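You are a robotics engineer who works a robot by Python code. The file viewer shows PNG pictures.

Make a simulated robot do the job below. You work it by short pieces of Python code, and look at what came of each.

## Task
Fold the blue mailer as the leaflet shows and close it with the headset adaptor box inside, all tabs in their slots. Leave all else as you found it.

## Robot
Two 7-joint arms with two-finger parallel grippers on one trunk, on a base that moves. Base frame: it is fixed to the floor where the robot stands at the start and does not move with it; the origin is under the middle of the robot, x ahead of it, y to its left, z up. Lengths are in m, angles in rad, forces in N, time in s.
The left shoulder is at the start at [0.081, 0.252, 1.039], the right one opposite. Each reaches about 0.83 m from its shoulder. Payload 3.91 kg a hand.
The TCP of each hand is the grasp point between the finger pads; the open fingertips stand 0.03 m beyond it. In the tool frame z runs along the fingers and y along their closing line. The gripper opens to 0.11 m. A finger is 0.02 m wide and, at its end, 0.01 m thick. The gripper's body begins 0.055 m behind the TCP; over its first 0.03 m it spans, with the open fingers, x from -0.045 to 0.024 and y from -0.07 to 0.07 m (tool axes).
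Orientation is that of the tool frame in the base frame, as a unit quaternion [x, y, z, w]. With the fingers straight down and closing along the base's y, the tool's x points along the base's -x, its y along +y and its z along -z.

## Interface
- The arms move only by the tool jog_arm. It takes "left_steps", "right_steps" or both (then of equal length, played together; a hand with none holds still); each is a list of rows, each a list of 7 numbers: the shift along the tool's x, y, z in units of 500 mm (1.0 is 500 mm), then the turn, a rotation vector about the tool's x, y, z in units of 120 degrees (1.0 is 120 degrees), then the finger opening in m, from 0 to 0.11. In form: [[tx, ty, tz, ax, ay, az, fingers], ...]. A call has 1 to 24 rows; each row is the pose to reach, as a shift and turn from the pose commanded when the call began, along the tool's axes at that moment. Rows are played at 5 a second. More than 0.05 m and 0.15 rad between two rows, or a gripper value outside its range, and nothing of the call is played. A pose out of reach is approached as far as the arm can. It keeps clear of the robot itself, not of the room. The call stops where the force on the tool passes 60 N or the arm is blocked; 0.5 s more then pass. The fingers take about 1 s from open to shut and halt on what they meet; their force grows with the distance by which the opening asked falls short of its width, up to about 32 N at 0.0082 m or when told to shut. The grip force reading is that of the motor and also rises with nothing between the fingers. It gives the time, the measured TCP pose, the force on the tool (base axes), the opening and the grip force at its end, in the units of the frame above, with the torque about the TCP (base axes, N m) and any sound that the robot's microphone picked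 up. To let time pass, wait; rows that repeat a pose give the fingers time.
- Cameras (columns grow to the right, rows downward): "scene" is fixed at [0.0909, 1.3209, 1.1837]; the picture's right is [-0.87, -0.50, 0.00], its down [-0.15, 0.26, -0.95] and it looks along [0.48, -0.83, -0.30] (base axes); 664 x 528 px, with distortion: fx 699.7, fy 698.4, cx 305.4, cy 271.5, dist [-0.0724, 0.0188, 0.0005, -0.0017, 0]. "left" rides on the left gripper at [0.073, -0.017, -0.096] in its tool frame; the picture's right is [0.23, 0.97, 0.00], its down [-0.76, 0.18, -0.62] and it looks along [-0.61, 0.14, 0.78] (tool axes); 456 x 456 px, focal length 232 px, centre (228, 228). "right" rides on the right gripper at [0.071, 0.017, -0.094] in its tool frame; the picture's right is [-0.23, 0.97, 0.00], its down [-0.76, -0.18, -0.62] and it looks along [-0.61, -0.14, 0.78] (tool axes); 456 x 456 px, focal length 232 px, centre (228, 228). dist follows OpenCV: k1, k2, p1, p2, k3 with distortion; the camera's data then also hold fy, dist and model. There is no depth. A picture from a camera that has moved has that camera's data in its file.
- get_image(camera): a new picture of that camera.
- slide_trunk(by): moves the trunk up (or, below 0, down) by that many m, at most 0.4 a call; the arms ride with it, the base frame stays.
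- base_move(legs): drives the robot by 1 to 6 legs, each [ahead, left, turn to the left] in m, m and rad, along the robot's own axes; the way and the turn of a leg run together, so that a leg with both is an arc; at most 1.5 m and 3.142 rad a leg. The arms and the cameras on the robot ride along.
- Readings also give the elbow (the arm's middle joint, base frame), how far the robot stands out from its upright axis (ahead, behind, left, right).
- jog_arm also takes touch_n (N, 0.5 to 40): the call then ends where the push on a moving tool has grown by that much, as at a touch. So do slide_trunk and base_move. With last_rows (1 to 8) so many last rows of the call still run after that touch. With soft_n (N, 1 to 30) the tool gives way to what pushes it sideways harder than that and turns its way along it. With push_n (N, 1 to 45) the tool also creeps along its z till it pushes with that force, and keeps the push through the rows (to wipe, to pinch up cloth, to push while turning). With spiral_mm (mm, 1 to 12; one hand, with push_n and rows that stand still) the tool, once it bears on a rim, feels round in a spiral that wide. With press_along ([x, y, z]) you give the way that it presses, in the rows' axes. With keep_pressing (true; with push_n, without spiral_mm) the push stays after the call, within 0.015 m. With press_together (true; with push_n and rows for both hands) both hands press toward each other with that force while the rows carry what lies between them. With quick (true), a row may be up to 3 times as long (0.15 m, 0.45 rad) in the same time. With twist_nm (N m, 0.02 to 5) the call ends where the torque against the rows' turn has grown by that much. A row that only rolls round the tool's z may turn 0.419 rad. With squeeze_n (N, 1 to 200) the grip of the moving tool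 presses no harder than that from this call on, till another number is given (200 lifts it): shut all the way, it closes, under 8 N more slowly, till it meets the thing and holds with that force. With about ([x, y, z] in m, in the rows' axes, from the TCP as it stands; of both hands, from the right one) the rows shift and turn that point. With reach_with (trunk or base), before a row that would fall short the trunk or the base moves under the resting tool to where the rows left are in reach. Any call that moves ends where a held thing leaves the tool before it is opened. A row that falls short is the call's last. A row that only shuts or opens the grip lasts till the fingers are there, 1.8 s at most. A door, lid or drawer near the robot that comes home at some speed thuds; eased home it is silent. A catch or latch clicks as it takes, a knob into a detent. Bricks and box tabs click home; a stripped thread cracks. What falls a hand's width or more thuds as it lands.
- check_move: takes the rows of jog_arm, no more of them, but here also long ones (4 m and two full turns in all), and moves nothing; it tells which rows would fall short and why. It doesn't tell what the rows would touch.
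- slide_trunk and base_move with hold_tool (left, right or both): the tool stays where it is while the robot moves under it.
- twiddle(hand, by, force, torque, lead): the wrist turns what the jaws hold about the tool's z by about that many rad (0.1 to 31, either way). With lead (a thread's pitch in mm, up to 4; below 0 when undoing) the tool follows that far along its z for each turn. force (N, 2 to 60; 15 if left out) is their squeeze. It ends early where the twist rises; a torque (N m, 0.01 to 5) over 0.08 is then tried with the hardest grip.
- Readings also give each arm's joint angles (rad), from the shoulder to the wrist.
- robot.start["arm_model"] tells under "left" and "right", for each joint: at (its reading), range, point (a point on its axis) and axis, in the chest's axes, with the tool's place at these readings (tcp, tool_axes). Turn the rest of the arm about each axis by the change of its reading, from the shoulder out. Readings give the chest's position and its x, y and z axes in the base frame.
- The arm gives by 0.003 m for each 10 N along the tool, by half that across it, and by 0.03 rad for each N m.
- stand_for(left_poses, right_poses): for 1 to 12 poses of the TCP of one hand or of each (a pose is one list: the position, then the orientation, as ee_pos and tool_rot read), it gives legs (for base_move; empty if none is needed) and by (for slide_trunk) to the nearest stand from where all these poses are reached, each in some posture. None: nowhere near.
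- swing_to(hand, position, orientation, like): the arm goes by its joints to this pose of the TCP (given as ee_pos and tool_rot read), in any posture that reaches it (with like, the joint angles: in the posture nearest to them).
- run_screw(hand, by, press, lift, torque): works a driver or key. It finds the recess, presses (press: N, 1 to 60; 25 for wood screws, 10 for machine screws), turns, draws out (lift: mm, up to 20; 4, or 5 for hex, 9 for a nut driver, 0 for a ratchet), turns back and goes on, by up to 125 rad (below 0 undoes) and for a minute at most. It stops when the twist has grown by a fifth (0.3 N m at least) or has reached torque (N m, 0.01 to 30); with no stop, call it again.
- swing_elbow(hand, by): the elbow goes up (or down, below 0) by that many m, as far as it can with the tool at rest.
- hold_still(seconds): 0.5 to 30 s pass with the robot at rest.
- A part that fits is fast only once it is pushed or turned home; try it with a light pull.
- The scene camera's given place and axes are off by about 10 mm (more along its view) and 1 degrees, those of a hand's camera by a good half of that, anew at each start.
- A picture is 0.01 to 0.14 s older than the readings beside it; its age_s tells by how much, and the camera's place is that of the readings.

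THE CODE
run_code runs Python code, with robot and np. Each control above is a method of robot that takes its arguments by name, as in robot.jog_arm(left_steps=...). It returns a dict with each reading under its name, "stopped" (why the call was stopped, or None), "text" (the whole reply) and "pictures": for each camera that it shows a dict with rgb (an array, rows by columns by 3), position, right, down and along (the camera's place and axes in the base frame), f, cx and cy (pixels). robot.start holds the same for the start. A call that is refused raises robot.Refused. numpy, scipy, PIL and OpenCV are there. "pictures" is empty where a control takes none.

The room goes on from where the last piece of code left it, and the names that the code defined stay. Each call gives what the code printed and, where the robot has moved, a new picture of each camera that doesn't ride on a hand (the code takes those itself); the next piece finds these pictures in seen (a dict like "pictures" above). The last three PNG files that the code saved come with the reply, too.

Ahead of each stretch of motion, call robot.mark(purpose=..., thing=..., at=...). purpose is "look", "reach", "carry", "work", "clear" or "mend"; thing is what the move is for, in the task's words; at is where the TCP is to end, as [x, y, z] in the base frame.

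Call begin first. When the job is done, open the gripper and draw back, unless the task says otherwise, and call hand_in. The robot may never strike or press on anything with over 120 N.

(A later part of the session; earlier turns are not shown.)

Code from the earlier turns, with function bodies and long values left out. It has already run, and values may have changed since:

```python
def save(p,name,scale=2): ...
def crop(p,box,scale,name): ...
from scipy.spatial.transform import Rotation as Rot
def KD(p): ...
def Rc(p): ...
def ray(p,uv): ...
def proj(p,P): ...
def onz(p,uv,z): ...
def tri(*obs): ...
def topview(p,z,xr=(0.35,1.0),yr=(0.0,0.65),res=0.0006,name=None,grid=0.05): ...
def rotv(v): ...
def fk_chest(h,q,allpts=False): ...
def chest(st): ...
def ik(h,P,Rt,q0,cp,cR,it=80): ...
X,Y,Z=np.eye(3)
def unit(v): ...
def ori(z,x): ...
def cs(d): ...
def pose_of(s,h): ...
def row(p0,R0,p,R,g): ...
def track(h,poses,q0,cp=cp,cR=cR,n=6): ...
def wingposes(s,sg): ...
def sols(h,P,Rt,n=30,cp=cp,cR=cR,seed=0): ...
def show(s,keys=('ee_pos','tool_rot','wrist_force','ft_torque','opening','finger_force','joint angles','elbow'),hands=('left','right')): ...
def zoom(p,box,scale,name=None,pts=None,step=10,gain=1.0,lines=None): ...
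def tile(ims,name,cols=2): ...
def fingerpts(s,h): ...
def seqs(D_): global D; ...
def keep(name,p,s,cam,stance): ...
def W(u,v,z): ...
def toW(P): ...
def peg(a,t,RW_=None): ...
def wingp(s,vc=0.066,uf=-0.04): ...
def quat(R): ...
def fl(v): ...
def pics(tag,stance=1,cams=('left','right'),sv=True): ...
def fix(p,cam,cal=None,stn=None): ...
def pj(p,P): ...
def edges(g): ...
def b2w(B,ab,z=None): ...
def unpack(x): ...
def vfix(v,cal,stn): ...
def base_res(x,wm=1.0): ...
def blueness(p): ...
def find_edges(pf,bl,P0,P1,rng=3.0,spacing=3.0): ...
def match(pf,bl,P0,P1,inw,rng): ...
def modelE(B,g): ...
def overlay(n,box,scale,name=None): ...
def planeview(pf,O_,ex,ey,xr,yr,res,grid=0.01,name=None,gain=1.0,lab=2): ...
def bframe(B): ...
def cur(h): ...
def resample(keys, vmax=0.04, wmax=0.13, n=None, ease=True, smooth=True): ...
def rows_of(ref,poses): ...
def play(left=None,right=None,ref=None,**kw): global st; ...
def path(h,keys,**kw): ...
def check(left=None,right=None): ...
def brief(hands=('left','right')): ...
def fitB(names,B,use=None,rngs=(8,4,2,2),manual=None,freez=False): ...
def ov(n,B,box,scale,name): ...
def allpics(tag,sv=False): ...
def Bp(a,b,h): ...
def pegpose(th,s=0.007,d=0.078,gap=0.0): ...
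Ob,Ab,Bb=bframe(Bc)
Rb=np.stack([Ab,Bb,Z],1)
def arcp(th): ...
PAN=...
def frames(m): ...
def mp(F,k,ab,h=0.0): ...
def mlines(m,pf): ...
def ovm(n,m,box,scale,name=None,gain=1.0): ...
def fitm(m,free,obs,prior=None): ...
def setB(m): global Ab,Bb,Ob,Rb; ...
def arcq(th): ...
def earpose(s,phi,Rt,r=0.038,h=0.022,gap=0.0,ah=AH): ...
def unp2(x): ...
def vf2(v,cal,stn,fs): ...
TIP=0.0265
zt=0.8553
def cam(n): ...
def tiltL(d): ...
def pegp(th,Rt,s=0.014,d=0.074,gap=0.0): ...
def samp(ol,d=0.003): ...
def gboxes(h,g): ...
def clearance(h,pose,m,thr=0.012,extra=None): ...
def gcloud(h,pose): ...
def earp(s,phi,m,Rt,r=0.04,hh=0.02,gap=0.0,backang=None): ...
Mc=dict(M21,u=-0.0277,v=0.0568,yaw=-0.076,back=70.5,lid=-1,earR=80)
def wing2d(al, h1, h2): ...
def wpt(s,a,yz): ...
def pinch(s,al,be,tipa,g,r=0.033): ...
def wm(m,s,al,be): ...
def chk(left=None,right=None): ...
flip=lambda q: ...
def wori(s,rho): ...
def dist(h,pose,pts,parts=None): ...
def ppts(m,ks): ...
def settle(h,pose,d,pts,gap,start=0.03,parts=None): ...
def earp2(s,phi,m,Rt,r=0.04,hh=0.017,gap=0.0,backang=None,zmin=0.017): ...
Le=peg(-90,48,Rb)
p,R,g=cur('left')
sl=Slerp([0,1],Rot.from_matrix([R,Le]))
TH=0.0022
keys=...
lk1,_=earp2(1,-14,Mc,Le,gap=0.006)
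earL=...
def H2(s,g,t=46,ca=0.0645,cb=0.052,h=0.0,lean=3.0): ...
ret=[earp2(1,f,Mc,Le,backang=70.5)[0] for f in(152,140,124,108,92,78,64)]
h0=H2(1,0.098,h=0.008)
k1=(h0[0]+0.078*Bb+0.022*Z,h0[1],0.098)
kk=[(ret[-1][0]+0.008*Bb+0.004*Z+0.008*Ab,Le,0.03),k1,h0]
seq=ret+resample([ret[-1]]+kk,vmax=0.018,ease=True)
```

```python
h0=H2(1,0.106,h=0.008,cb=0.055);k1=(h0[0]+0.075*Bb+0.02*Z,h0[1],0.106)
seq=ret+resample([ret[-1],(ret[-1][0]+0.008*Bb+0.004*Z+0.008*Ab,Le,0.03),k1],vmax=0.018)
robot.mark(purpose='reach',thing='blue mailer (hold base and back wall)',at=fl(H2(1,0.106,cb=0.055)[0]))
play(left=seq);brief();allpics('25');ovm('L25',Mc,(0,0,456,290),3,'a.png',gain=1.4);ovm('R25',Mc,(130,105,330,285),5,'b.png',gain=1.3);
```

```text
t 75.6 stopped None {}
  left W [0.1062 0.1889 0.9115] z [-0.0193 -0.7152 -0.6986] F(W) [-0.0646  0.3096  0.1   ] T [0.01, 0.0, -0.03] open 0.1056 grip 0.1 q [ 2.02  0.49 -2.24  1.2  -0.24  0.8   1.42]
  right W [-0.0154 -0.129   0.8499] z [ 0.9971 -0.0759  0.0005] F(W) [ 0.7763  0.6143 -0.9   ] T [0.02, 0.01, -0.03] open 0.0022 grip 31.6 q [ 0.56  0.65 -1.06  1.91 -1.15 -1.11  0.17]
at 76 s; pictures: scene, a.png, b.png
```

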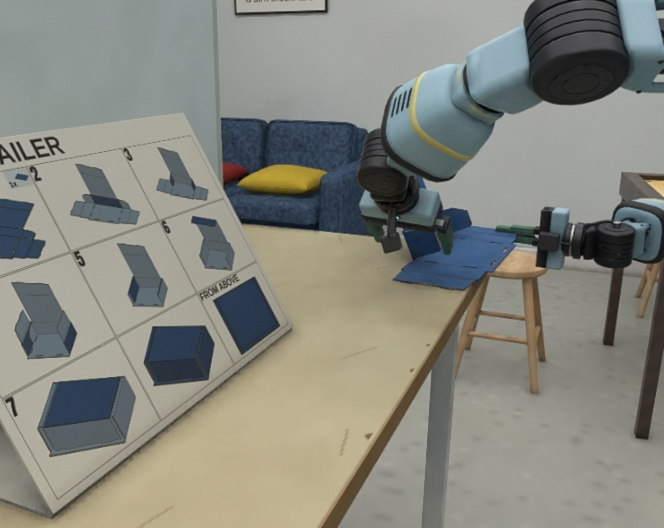

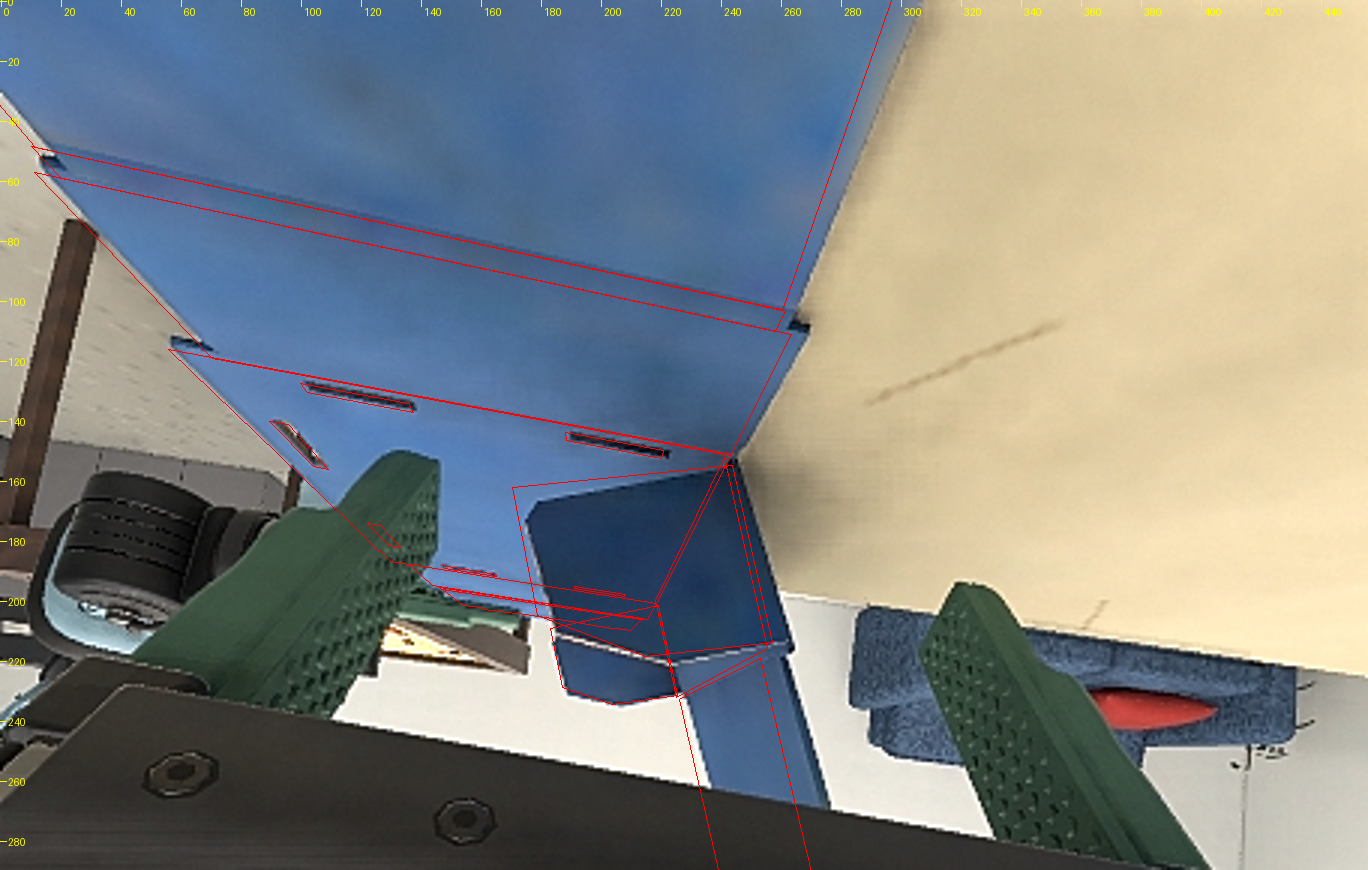

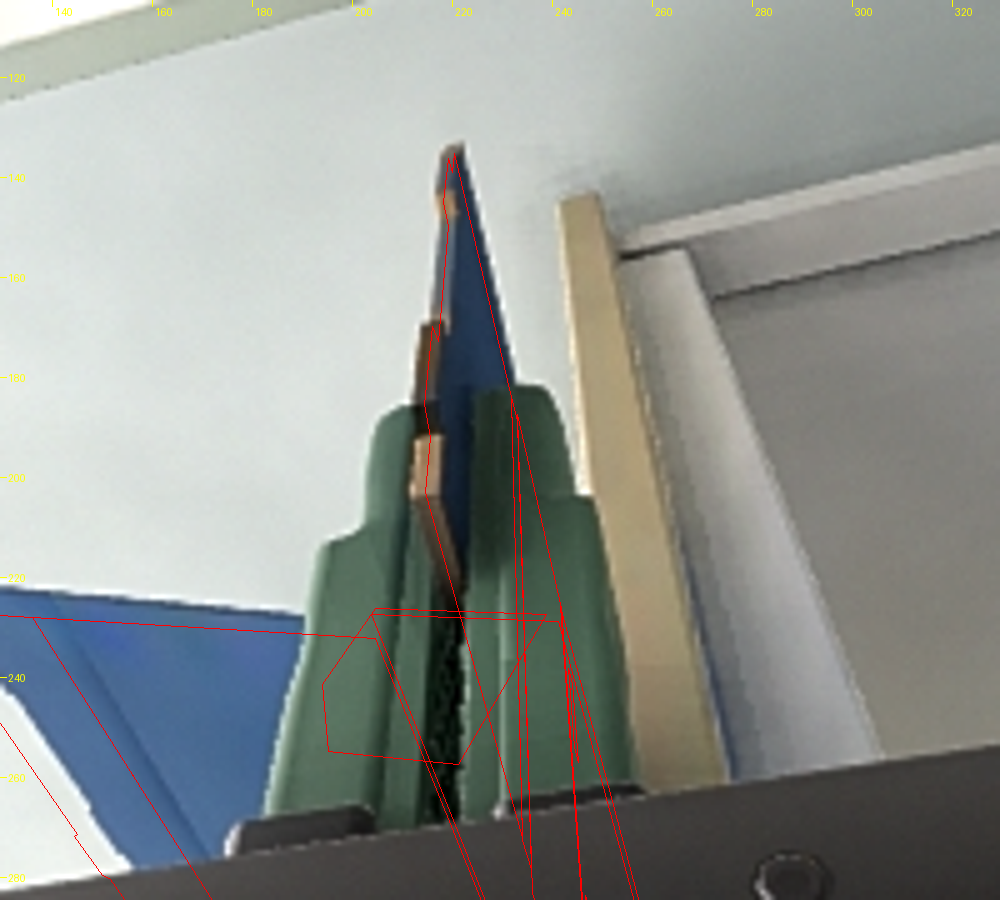

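```python
AH=0.135
PAN['base']=(None,None,None,[(0,-0.094),(0,0.094),(0.135,0.094),(0.135,-0.094)])
PAN['back']=('base',(0.135,0),(1,0),[(0.135,-0.0905),(0.135,0.0905),(0.187,0.0905),(0.187,-0.0905)])
PAN['lid']=('back',(0.188,0),(1,0),[(0.188,-0.0822),(0.188,0.0822),(0.3095,0.0822),(0.3095,-0.0822)])
PAN['front']=('lid',(0.3095,0),(1,0),[(a+0.0018,b) if a>0.31 else (0.3095,b) for a,b in PAN['front'][3]])
for s,n in((1,'L'),(-1,'R')):
    f=lambda pts:[(a,s*b) for a,b in pts][::s]
    PAN['ear'+n]=('back',(0,s*0.09),(0,s),f([(0.138,0.09),(0.139,0.1435),(0.142,0.1465),(0.169,0.1465),(0.183,0.123),(0.1852,0.09)]))
    PAN['wall'+n]=('base',(0,s*0.093),(0,s),f([(0.0092,0.093),(0.0092,0.1465),(0.136,0.1465),(0.136,0.093)]))
    PAN['spine'+n]=('wall'+n,(0,s*0.1465),(0,s),f([(0.013,0.1465),(0.013,0.1525),(0.1325,0.1525),(0.1325,0.1465)]))
    PAN['flap'+n]=('spine'+n,(0,s*0.1525),(0,s),f([(0.0135,0.1525),(0.0168,0.2036),(0.028,0.2036),(0.030,0.2066),(0.050,0.2066),(0.052,0.2036),(0.093,0.2036),(0.095,0.2066),(0.116,0.2066),(0.118,0.2036),(0.129,0.2036),(0.132,0.1525)]))
SP={k:samp(v[3]) for k,v in PAN.items()}
M25=fitm(dict(Mc,back=67),['u','v','yaw','back','lid','earL'],[('L25','base',(0,0.094),(56,115.5)),('L25','wallL',(0.136,0.1465),(269,110.5)),('L25','base',(0.117,0.0887),(222,149)),('L25','earL',(0.169,0.1465),(183.5,211)),('L25','earL',(0.183,0.123),(222,219.5)),('L25','earL',(0.1852,0.09),(263,213)),('L25','earL',(0.142,0.1465),(175,173)),('L25','earR',(0.169,-0.1465),(189,230)),('L25','lid',(0.25,0.0822),(276,268),-TH),('R25','flapR',(0.0168,-0.2036),(217.5,203.5)),('R25','flapR',(0.129,-0.2036),(222,133.5))],prior={'lid':(-1,1)})
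ovm('L25',M25,(0,60,456,290),3,'a.png',gain=1.4)
Mc=M25;setB(Mc)
h0=H2(1,0.108,h=0.006,cb=0.055,ca=0.066)
seq=path('left',[h0],vmax=0.02)
for q in seq: print(clearance('left',q,Mc))
```

```text
{'u': -0.0262, 'v': 0.0576, 'yaw': -0.0769, 'back': 67.9, 'lid': 0.9, 'earL': 86.9} res [-0.1 -0.4 -0.1  0.8 -0.1  0.6  0.7 -2.  -1.7  0.8 -1.   0.2  0.2  0.1  0.6 -0.   4.  25.6 -2.5 -0.  -1.4  1.5  1.9]



tip-/base:8.5 tip-/table:10.6
tip-/base:5.9 body/lid:6.0 tip-/table:7.8 fing+/lid:10.7
at 76 s; pictures: a.png
```

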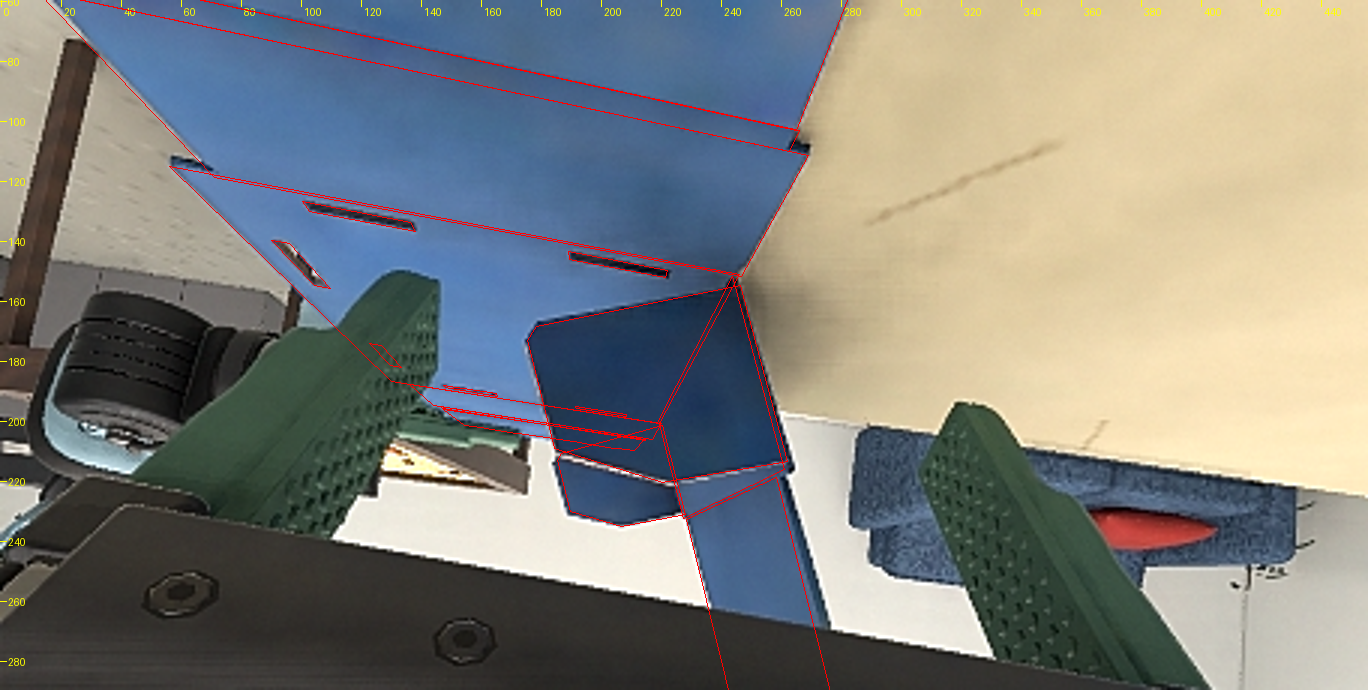

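```python
def Lh(g,h): return H2(1,g,h=h,cb=0.055,ca=0.066)
gs=np.arange(0.06,0.085,0.0005);dd=[dist('left',Lh(g,0.0),ppts(dict(Mc,back=88.5,lid=0),['back','lid']),['tip+','fing+']) for g in gs]
gH=float(np.interp(0,dd,gs));print('gH',gH,clearance('left',Lh(gH,0.0),dict(Mc,back=88.5,lid=0)))
robot.mark(purpose='work',thing='blue mailer (hold base and back wall)',at=fl(Lh(gH,0)[0]))
seq=path('left',[h0],vmax=0.02)+[Lh(g,0.005) for g in np.linspace(0.102,gH,7)]+[Lh(gH,0.003)]
play(left=seq);brief();allpics('26');save(L26,'a.png')
p,R,g=cur('left')
play(left=[(p,R,gH)]*6,push_n=20,press_along=fl(R.T@(-Z)),keep_pressing=True);brief();allpics('27')
ovm('L27',dict(Mc,back=88.5,lid=0),(0,0,456,290),3,'b.png',gain=1.4);zoom(S27,(330,100,570,330),5,'s.png');
```

```text
gH 0.06965768356784457 fing+/lid:0.0 tip-/base:0.3 fing+/back:0.6 fing+/earL:0.8 tip+/back:1.9 tip-/table:1.9 body/lid:6.0 tip+/table:6.2 tip+/base:6.4 fing-/earL:9.3
t 78.6 stopped None {}
  left W [0.0835 0.1153 0.8862] z [-0.0259 -0.7243 -0.689 ] F(W) [-0.3327 -0.2633  0.6   ] T [0.02, 0.03, -0.03] open 0.0692 grip 0.0 q [ 1.97  0.38 -2.23  1.26 -0.24  0.64  1.49]
  right W [-0.0155 -0.1291  0.8499] z [ 0.9975 -0.0709  0.0015] F(W) [-0.73  -0.217 -0.3  ] T [-0.04, 0.01, 0.04] open 0.0022 grip 31.8 q [ 0.56  0.65 -1.06  1.91 -1.15 -1.1   0.17]
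t 80.2 stopped None {'left_mean force': [0.84, 0.67, 14.52], 'right_mean force': [0.65, 0.01, 0.06]}
  left W [0.0846 0.1161 0.8801] z [-0.0307 -0.732  -0.6806] F(W) [ 1.6008 -0.0859 20.3   ] T [-0.32, 0.77, -0.04] open 0.0692 grip 0.1 q [ 1.95  0.38 -2.22  1.23 -0.23  0.66  1.48]
  right W [-0.0156 -0.1289  0.8512] z [ 0.9974 -0.072   0.0025] F(W) [1.1505 0.3693 0.    ] T [-0.03, -0.01, 0.13] open 0.0022 grip 32.1 q [ 0.56  0.65 -1.06  1.91 -1.15 -1.11  0.17]
at 80 s; pictures: scene, a.png, b.png, s.png
```

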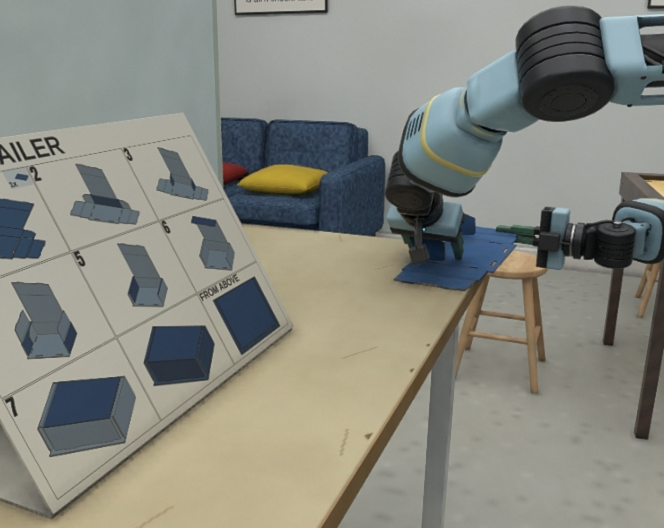

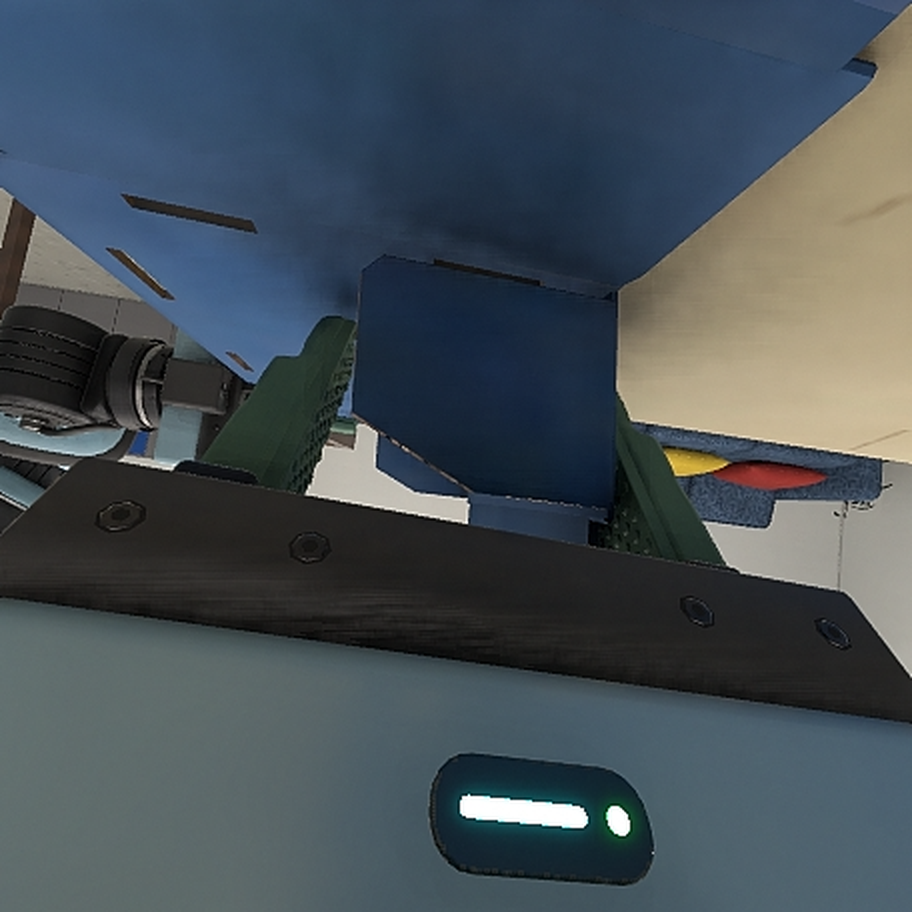

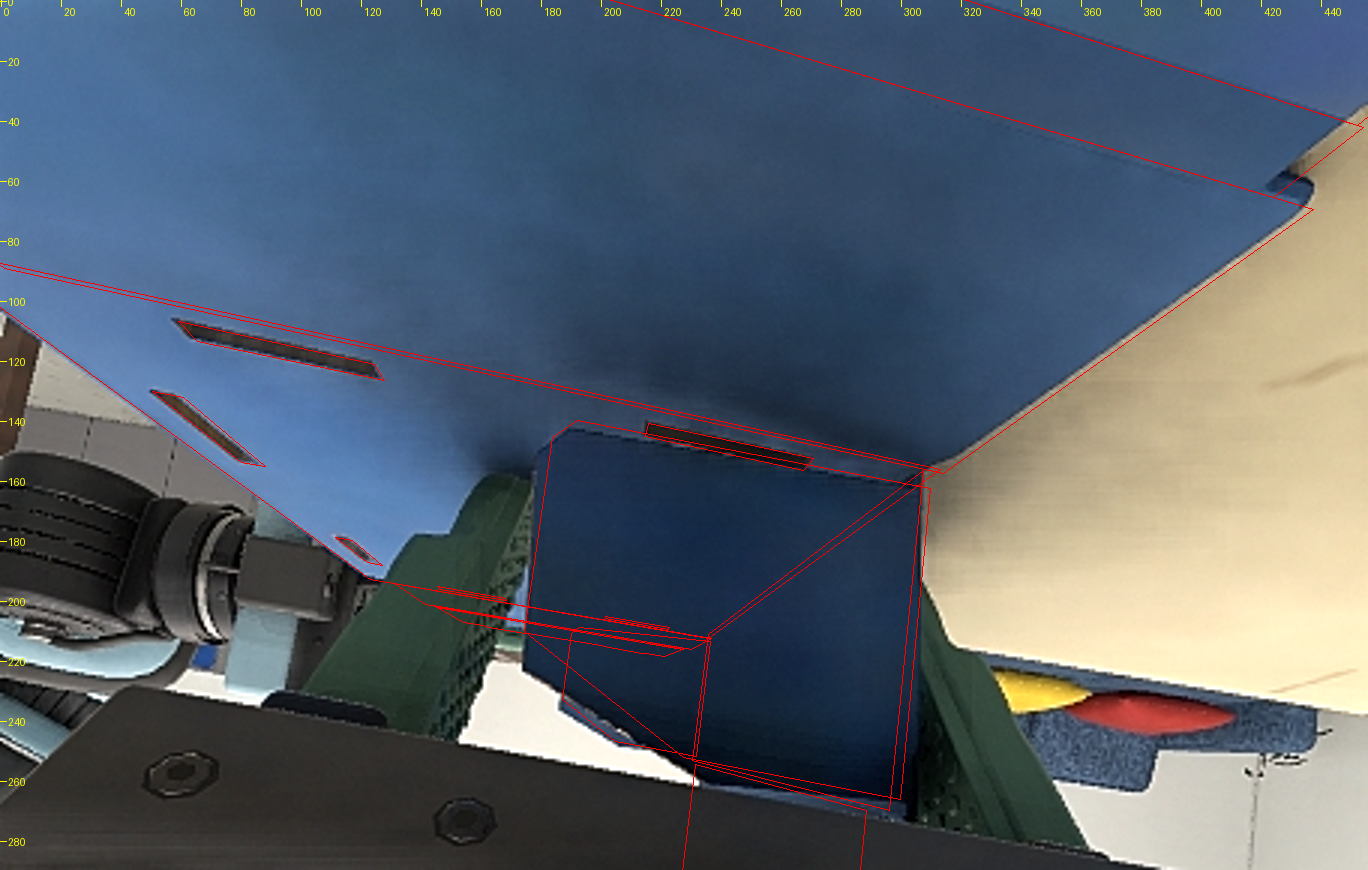

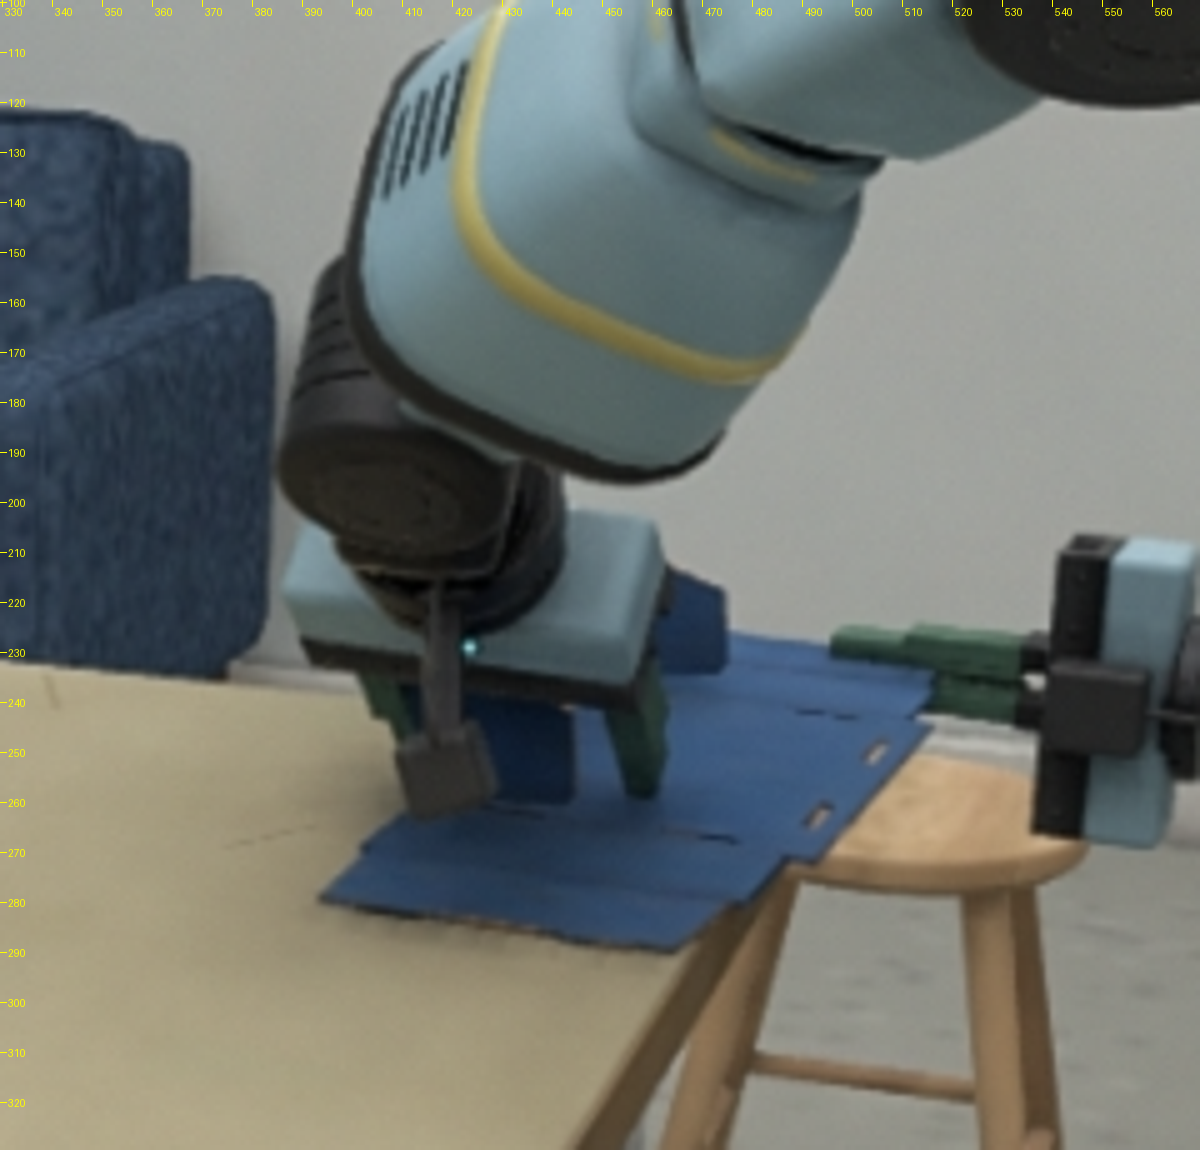

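```python
Mc.update(back=86,lid=0,u=-0.0268,yaw=-0.074,v=0.0575);setB(Mc)
def carry(h,m,k):
    p,R,g=cur(h);Rk,tk=frames(m)[k];pl,Rl=Rk.T@(p-tk),Rk.T@R
    print('grip in panel',pl,Rot.from_matrix(Rl).as_euler('xyz',degrees=True))
    def f(m2,g_=0.0):
        Rk,tk=frames(m2)[k];return (Rk@pl+tk,Rk@Rl,g_)
    return f
fR=carry('right',Mc,'flapR')
up=[fR(wm(Mc,-1,a,0)) for a in(1,6,13,21,29,37,45,53,61,69,76,82,86,88)]
over=[fR(wm(Mc,-1,88,b)) for b in(4,11,19,27,35,43,51,59,67,74,78,80)]
print(chk(right=(up+over)[1::2]))
robot.mark(purpose='work',thing='blue mailer (right side wall)',at=fl(up[-1][0]))
play(right=up+[up[-1]]*2);brief();allpics('28')
m=wm(dict(Mc,earR=88),-1,88,0)
ovm('R28',m,(0,0,456,290),3,'a.png',gain=1.3);ovm('L28',m,(60,120,330,290),5,'b.png',gain=1.4);ovm('S28',m,(380,100,620,330),5,'s.png');
```

```text
grip in panel [ 0.0249 -0.1851 -0.0014] [-89.8612  -0.4493 -89.8843]
every row is in reach
t 83.5 stopped None {'left_mean force': [0.61, 0.63, 20.25], 'right_mean force': [1.44, -1.15, -4.34]}
  left W [0.0842 0.1159 0.8824] z [-0.0301 -0.7316 -0.681 ] F(W) [ 0.   0.  20.5] T [-0.32, 0.73, -0.01] open 0.0692 grip 0.0 q [ 1.95  0.38 -2.22  1.24 -0.23  0.66  1.48]
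  right W [-0.0092 -0.042   0.946 ] z [ 0.9971 -0.0763 -0.0022] F(W) [ 0.1726 -2.8391 -3.7   ] T [-0.05, -0.3, -0.06] open 0.0022 grip 31.9 q [ 0.92  0.51 -1.32  2.08 -0.89 -1.45 -1.66]
at 84 s; pictures: scene, a.png, b.png, s.png
```

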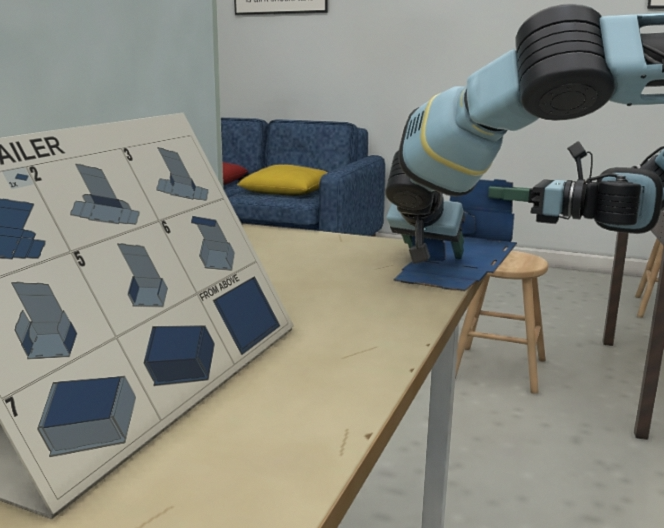

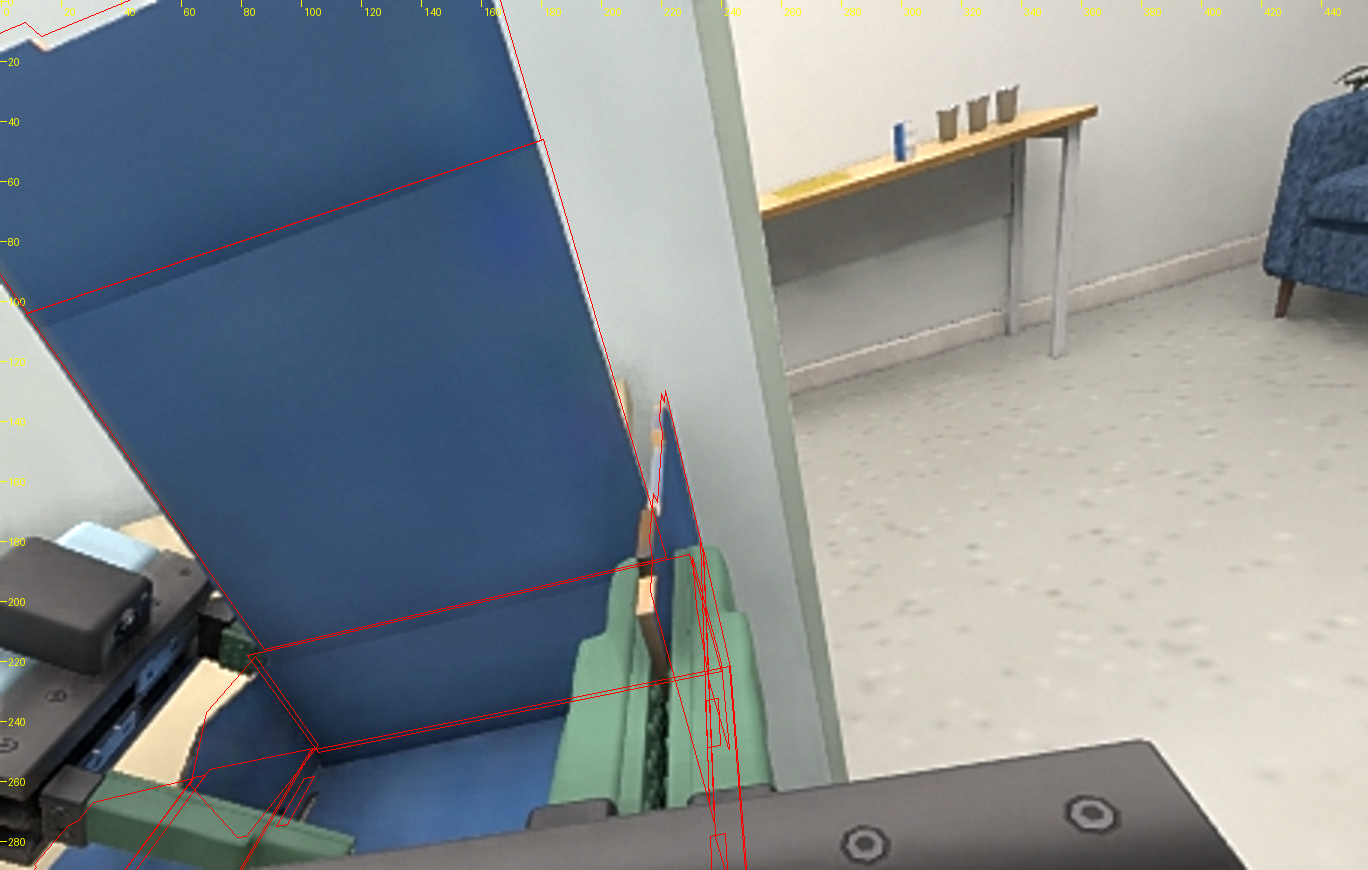

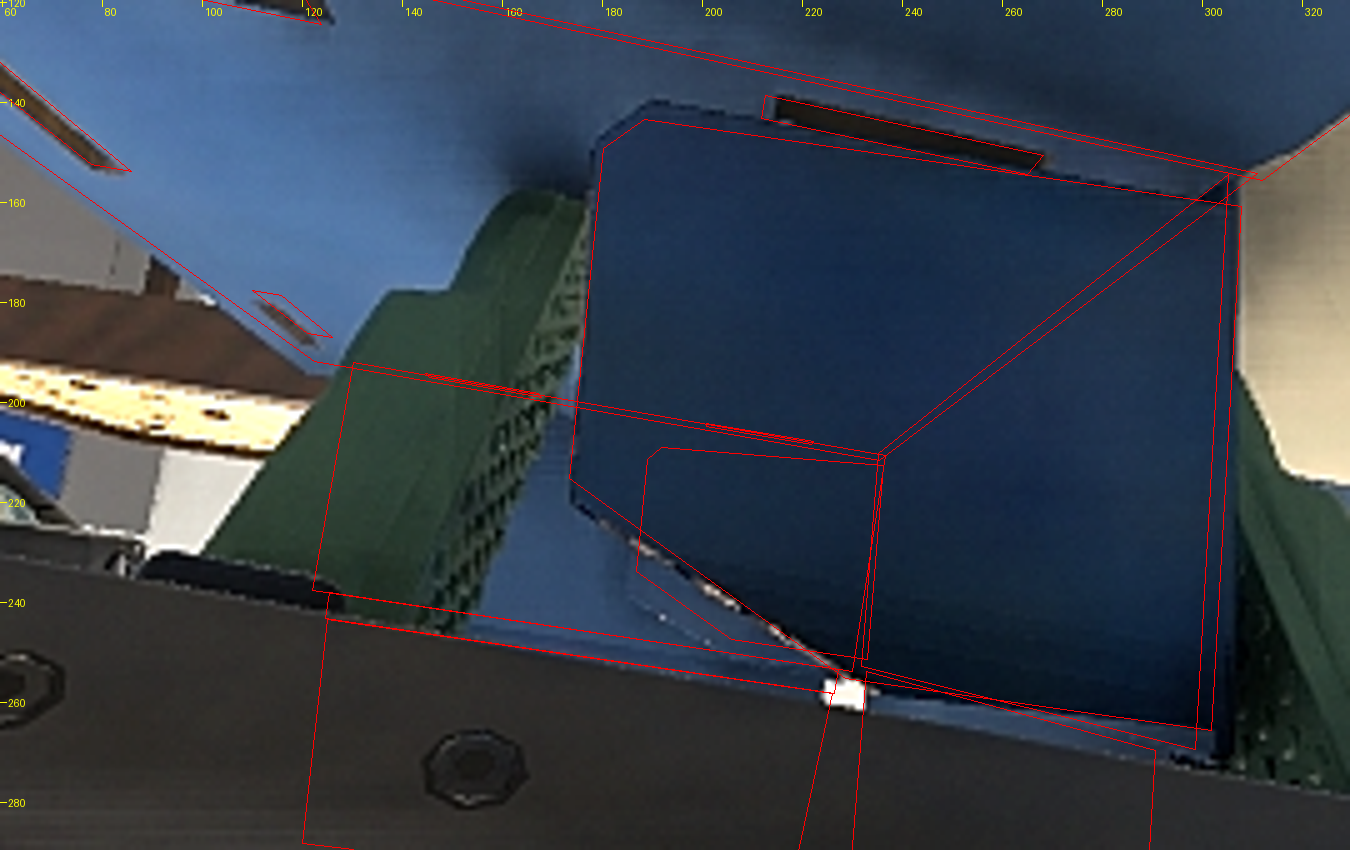

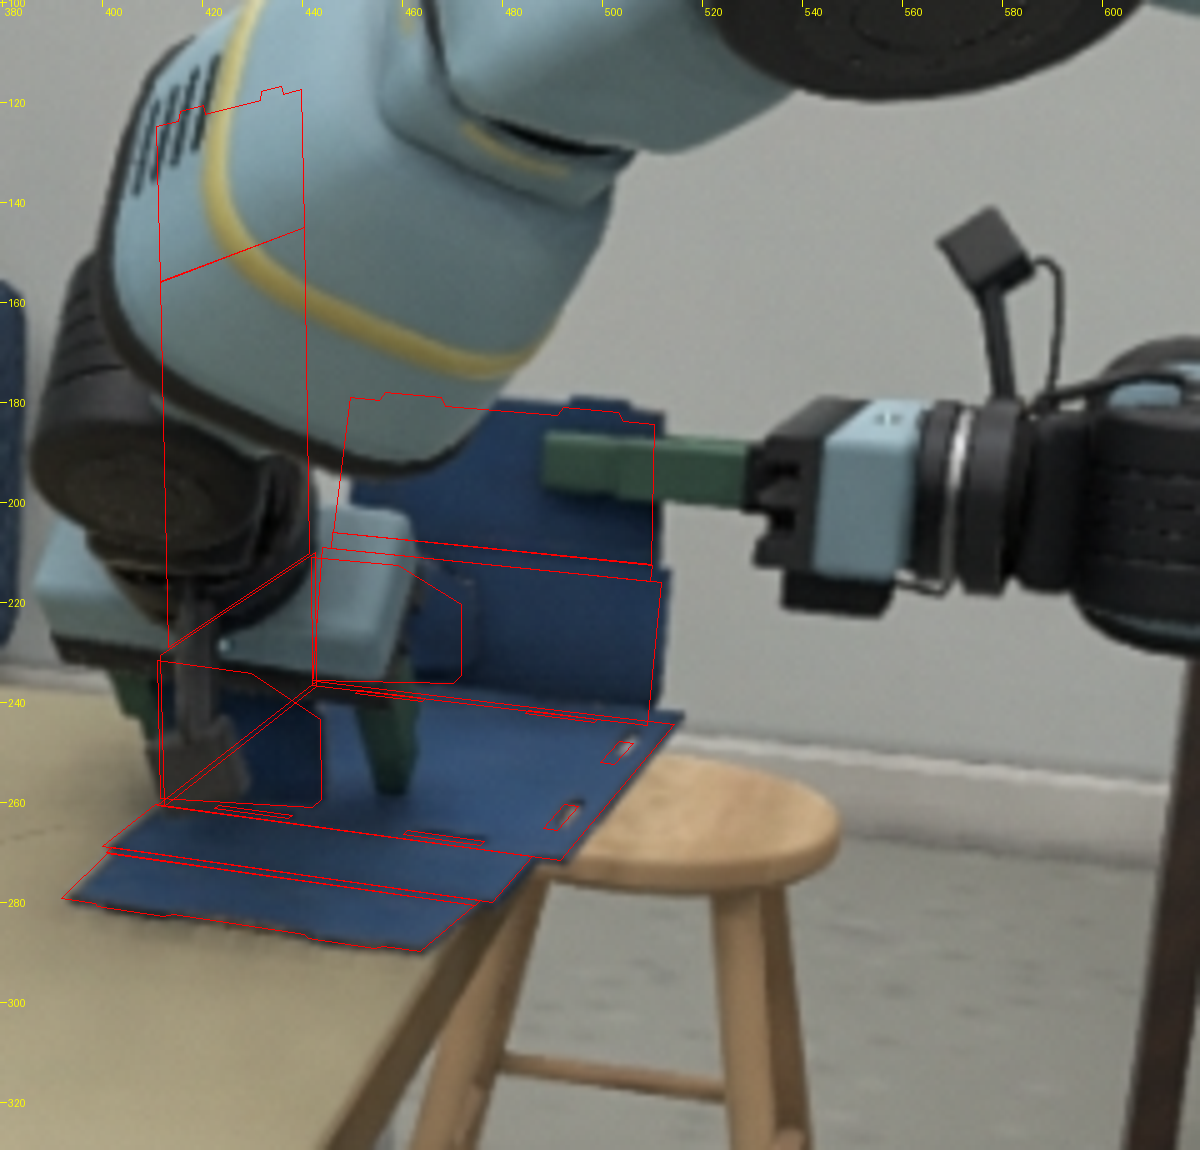

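```python
dz=-0.0025*Z
over=[fR(wm(Mc,-1,88,b)) for b in(4,11,19,27,35,43,51,59,67,74,79,82)]
over=[(q[0]+dz*min(1,(i+1)/2),q[1],q[2]) for i,q in enumerate(over)]
print(chk(right=over))
robot.mark(purpose='work',thing='blue mailer (right roll-over flap)',at=fl(over[-1][0]))
play(right=over+[over[-1]]*2,ref={'right':up[-1]});brief();allpics('29')
m=wm(dict(Mc,earR=88),-1,88,82)
ovm('R29',m,(0,0,456,290),3,'a.png',gain=1.3);zoom(R29,(130,100,330,290),6,'b.png',gain=1.6);ovm('S29',m,(380,100,620,330),5,'s.png');
```

```text
every row is in reach
t 86.4 stopped None {'left_mean force': [0.19, -0.16, 18.71], 'right_mean force': [0.09, -1.81, -0.41]}
  left W [0.0835 0.1148 0.8809] z [-0.0321 -0.7328 -0.6797] F(W) [-0.8062 -0.0067 21.7   ] T [-0.36, 0.83, -0.03] open 0.0693 grip 0.6 q [ 1.95  0.38 -2.22  1.23 -0.23  0.66  1.48]
  right W [-0.0071 -0.0058  0.9156] z [ 0.9965 -0.0832 -0.0072] F(W) [ 1.5082 -0.8805 -2.2   ] T [0.11, -0.31, -0.35] open 0.0021 grip 31.5 q [ 1.15  0.41 -1.64  1.93 -0.8  -1.65 -2.89]
at 86 s; pictures: scene, a.png, b.png, s.png
```

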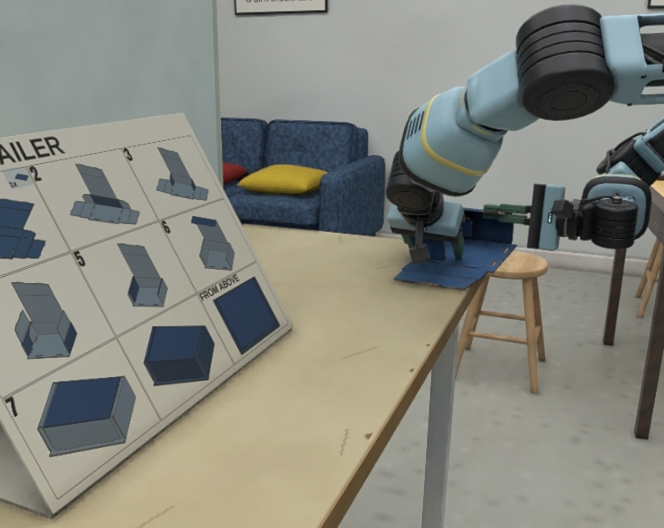

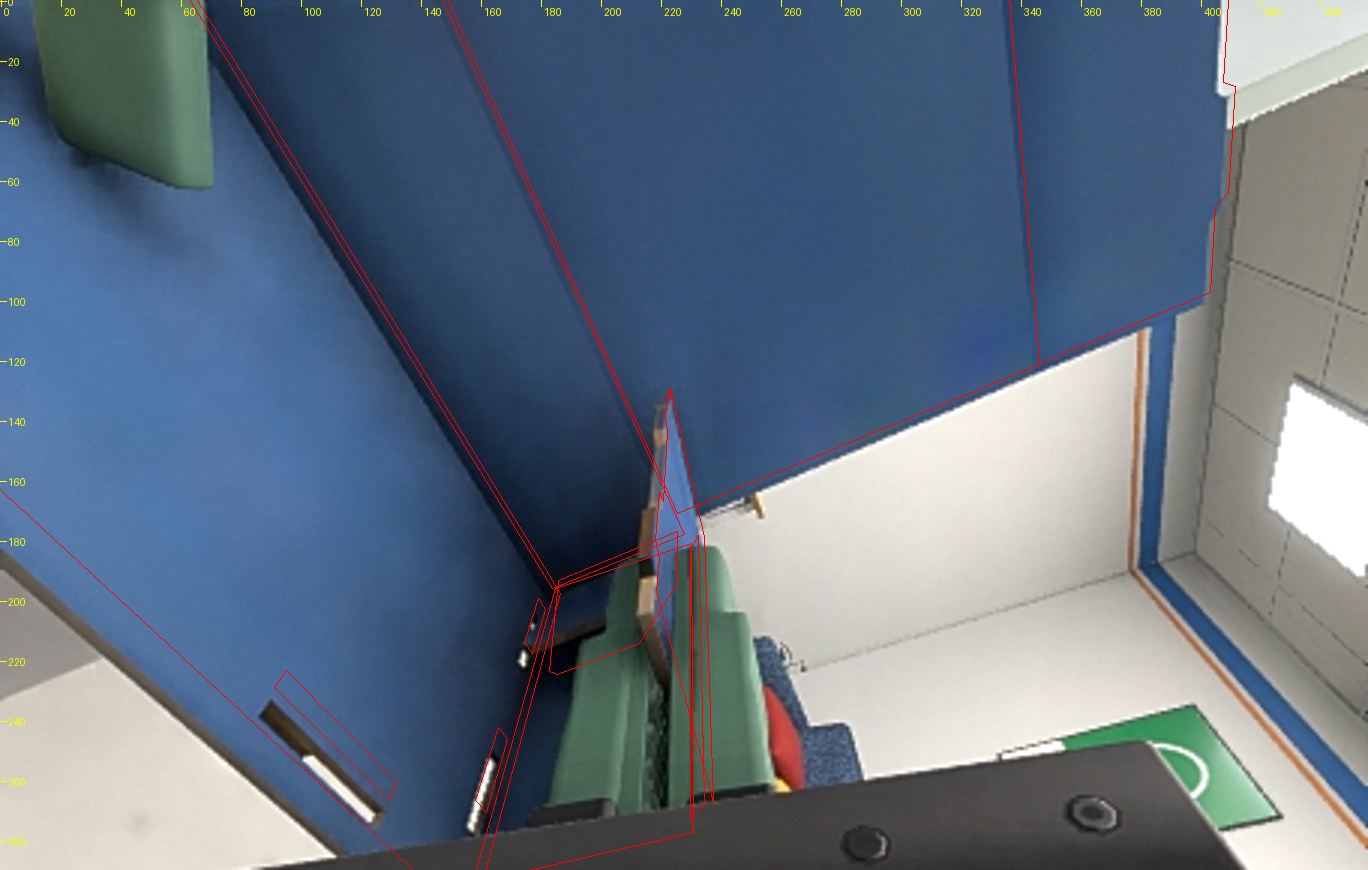

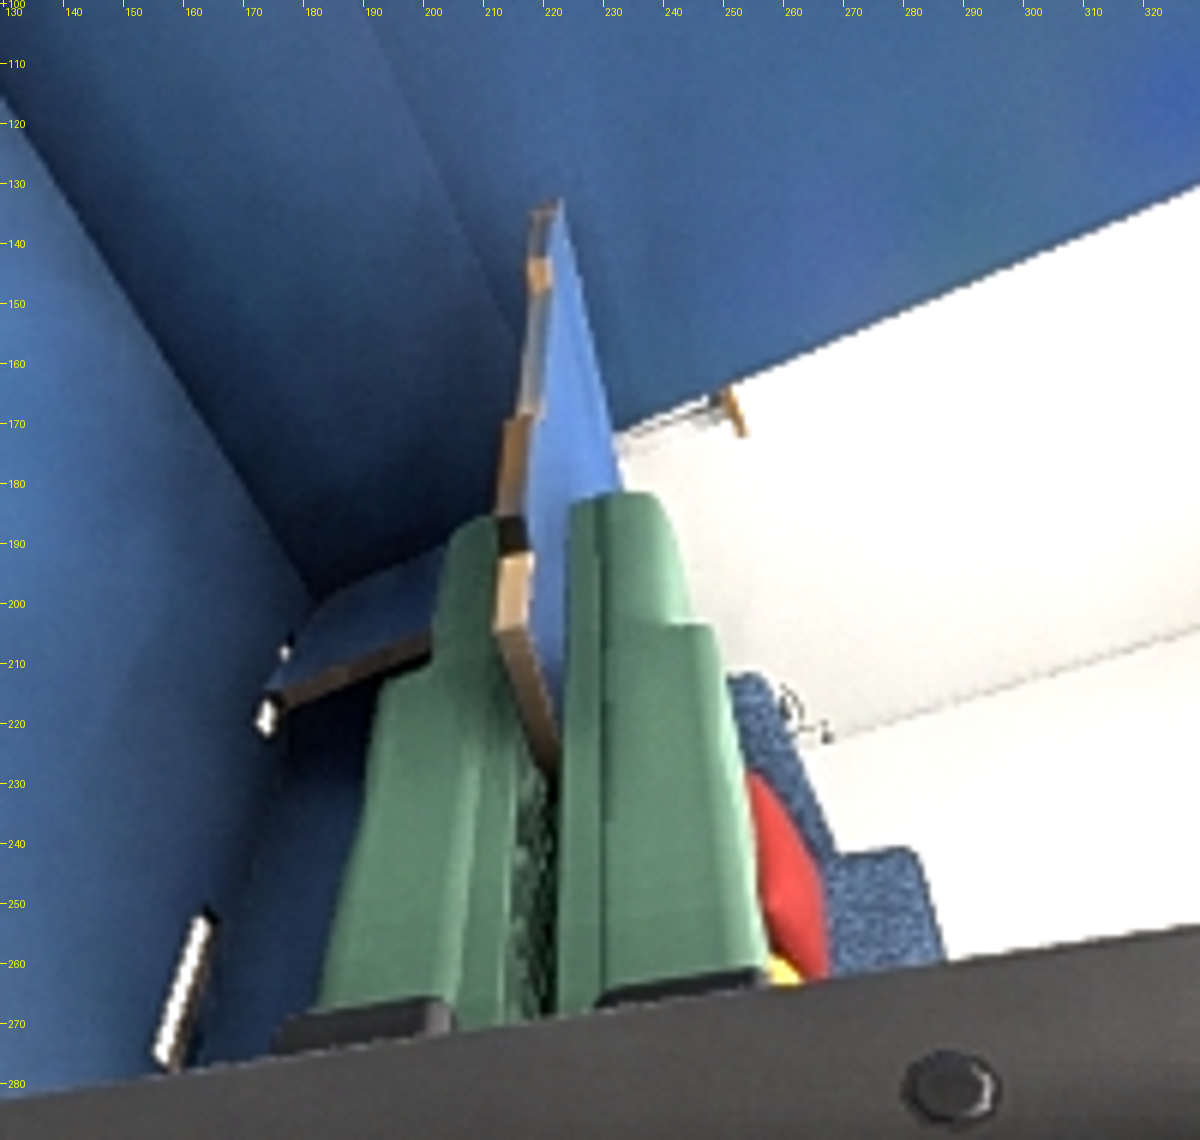

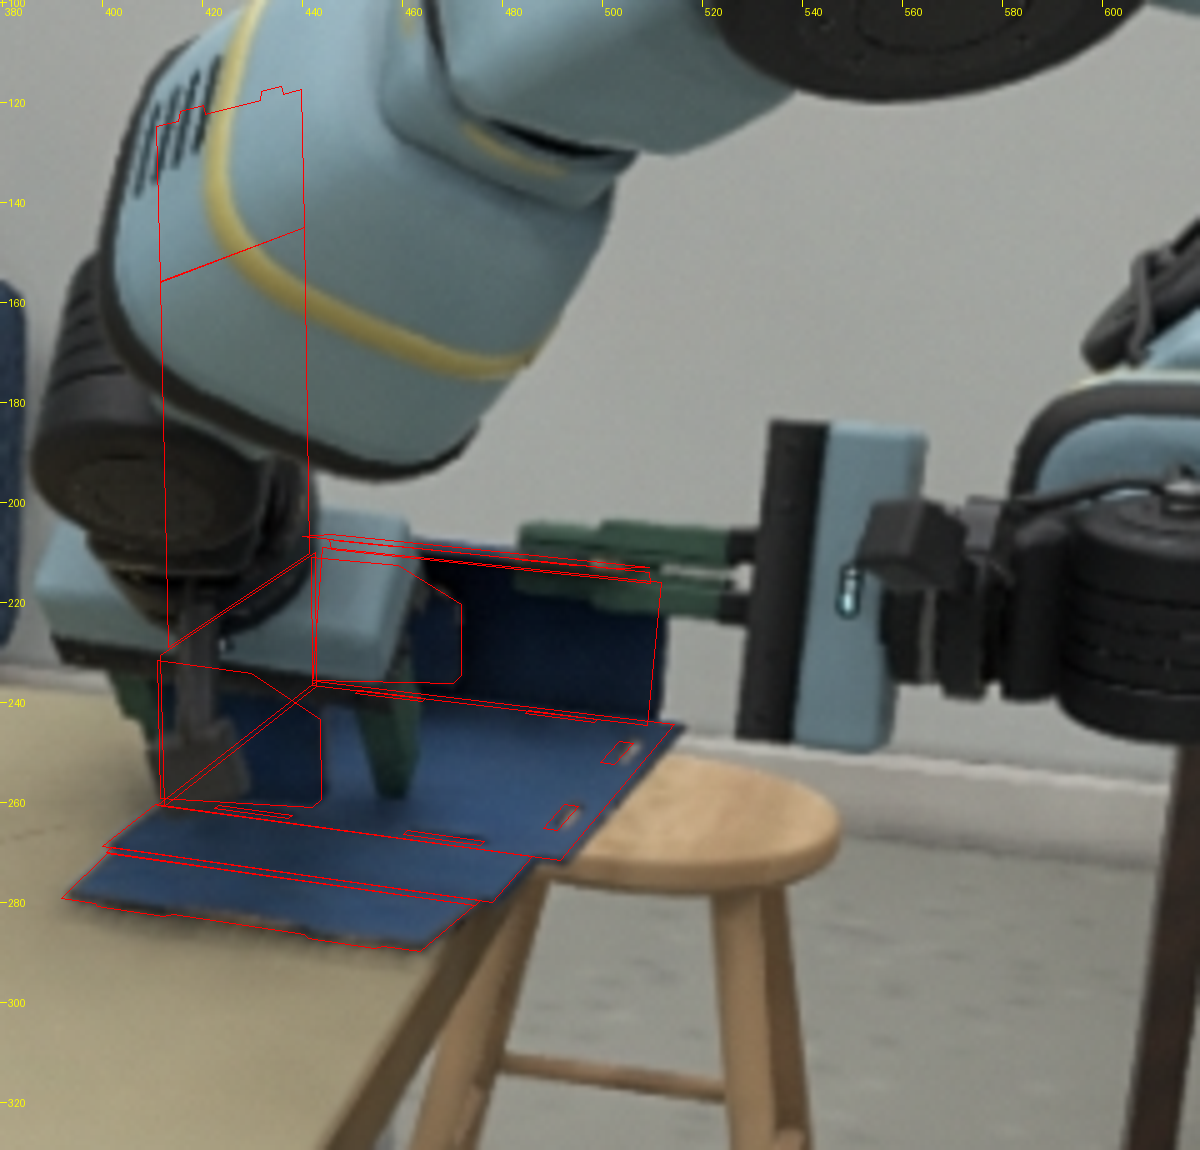

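```python
m=wm(dict(Mc,earR=92),-1,90,80)
M29=fitm(m,['u','v','z','yaw','roll','back','lid','earR','wallR','spineR','flapR'],[('R29','base',(0.0083,-0.0293),(86,238)),('R29','base',(0.0131,-0.061),(127.5,272)),('R29','base',(0.0529,-0.0844),(163,250.5)),('R29','base',(0.0272,-0.0844),(155,275)),('R29','front',(0.3593,-0.0822),(400.5,101)),('R29','earR',(0.142,-0.1465),(176,215)),('R29','flapR',(0.0168,-0.2036),(217.5,204),-TH),('R29','flapR',(0.129,-0.2036),(223,133),-TH),('R29','flapR',(0.028,-0.2036),(218,192),-TH),('S29','flapL',(0.129,0.2036),(393.5,278.5)),('S29','flapL',(0.0168,0.2036),(465.5,288)),('S29','base',(0,-0.094),(516.5,244.5)),('S29','wallR',(0.0092,-0.1465),(513,215.5))],prior={'lid':(0,1),'spineR':(40,8),'z':(zt,0.001)})
ovm('R29',M29,(0,0,456,290),3,'a.png',gain=1.3);ovm('L29',M29,(0,40,456,290),3,'b.png',gain=1.4);
```

```text
{'u': -0.0326, 'v': 0.0575, 'z': 0.8549, 'yaw': -0.0874, 'roll': 0.0055, 'back': 84.4, 'lid': -0.5, 'earR': 104.7, 'wallR': 89.2, 'spineR': 39.9, 'flapR': 40.7} res [-0.6  0.1  0.4 -2.1  0.8 -0.9  0.6  0.1 -0.   1.4  0.6 -0.3 -0.3 -0.1  0.2 -0.2  0.2  0.2  0.6  0.1  0.3  1.6  1.8  0.9  2.7  1.4 -0.5 -0.  -0.4]
at 86 s; pictures: a.png, b.png
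```

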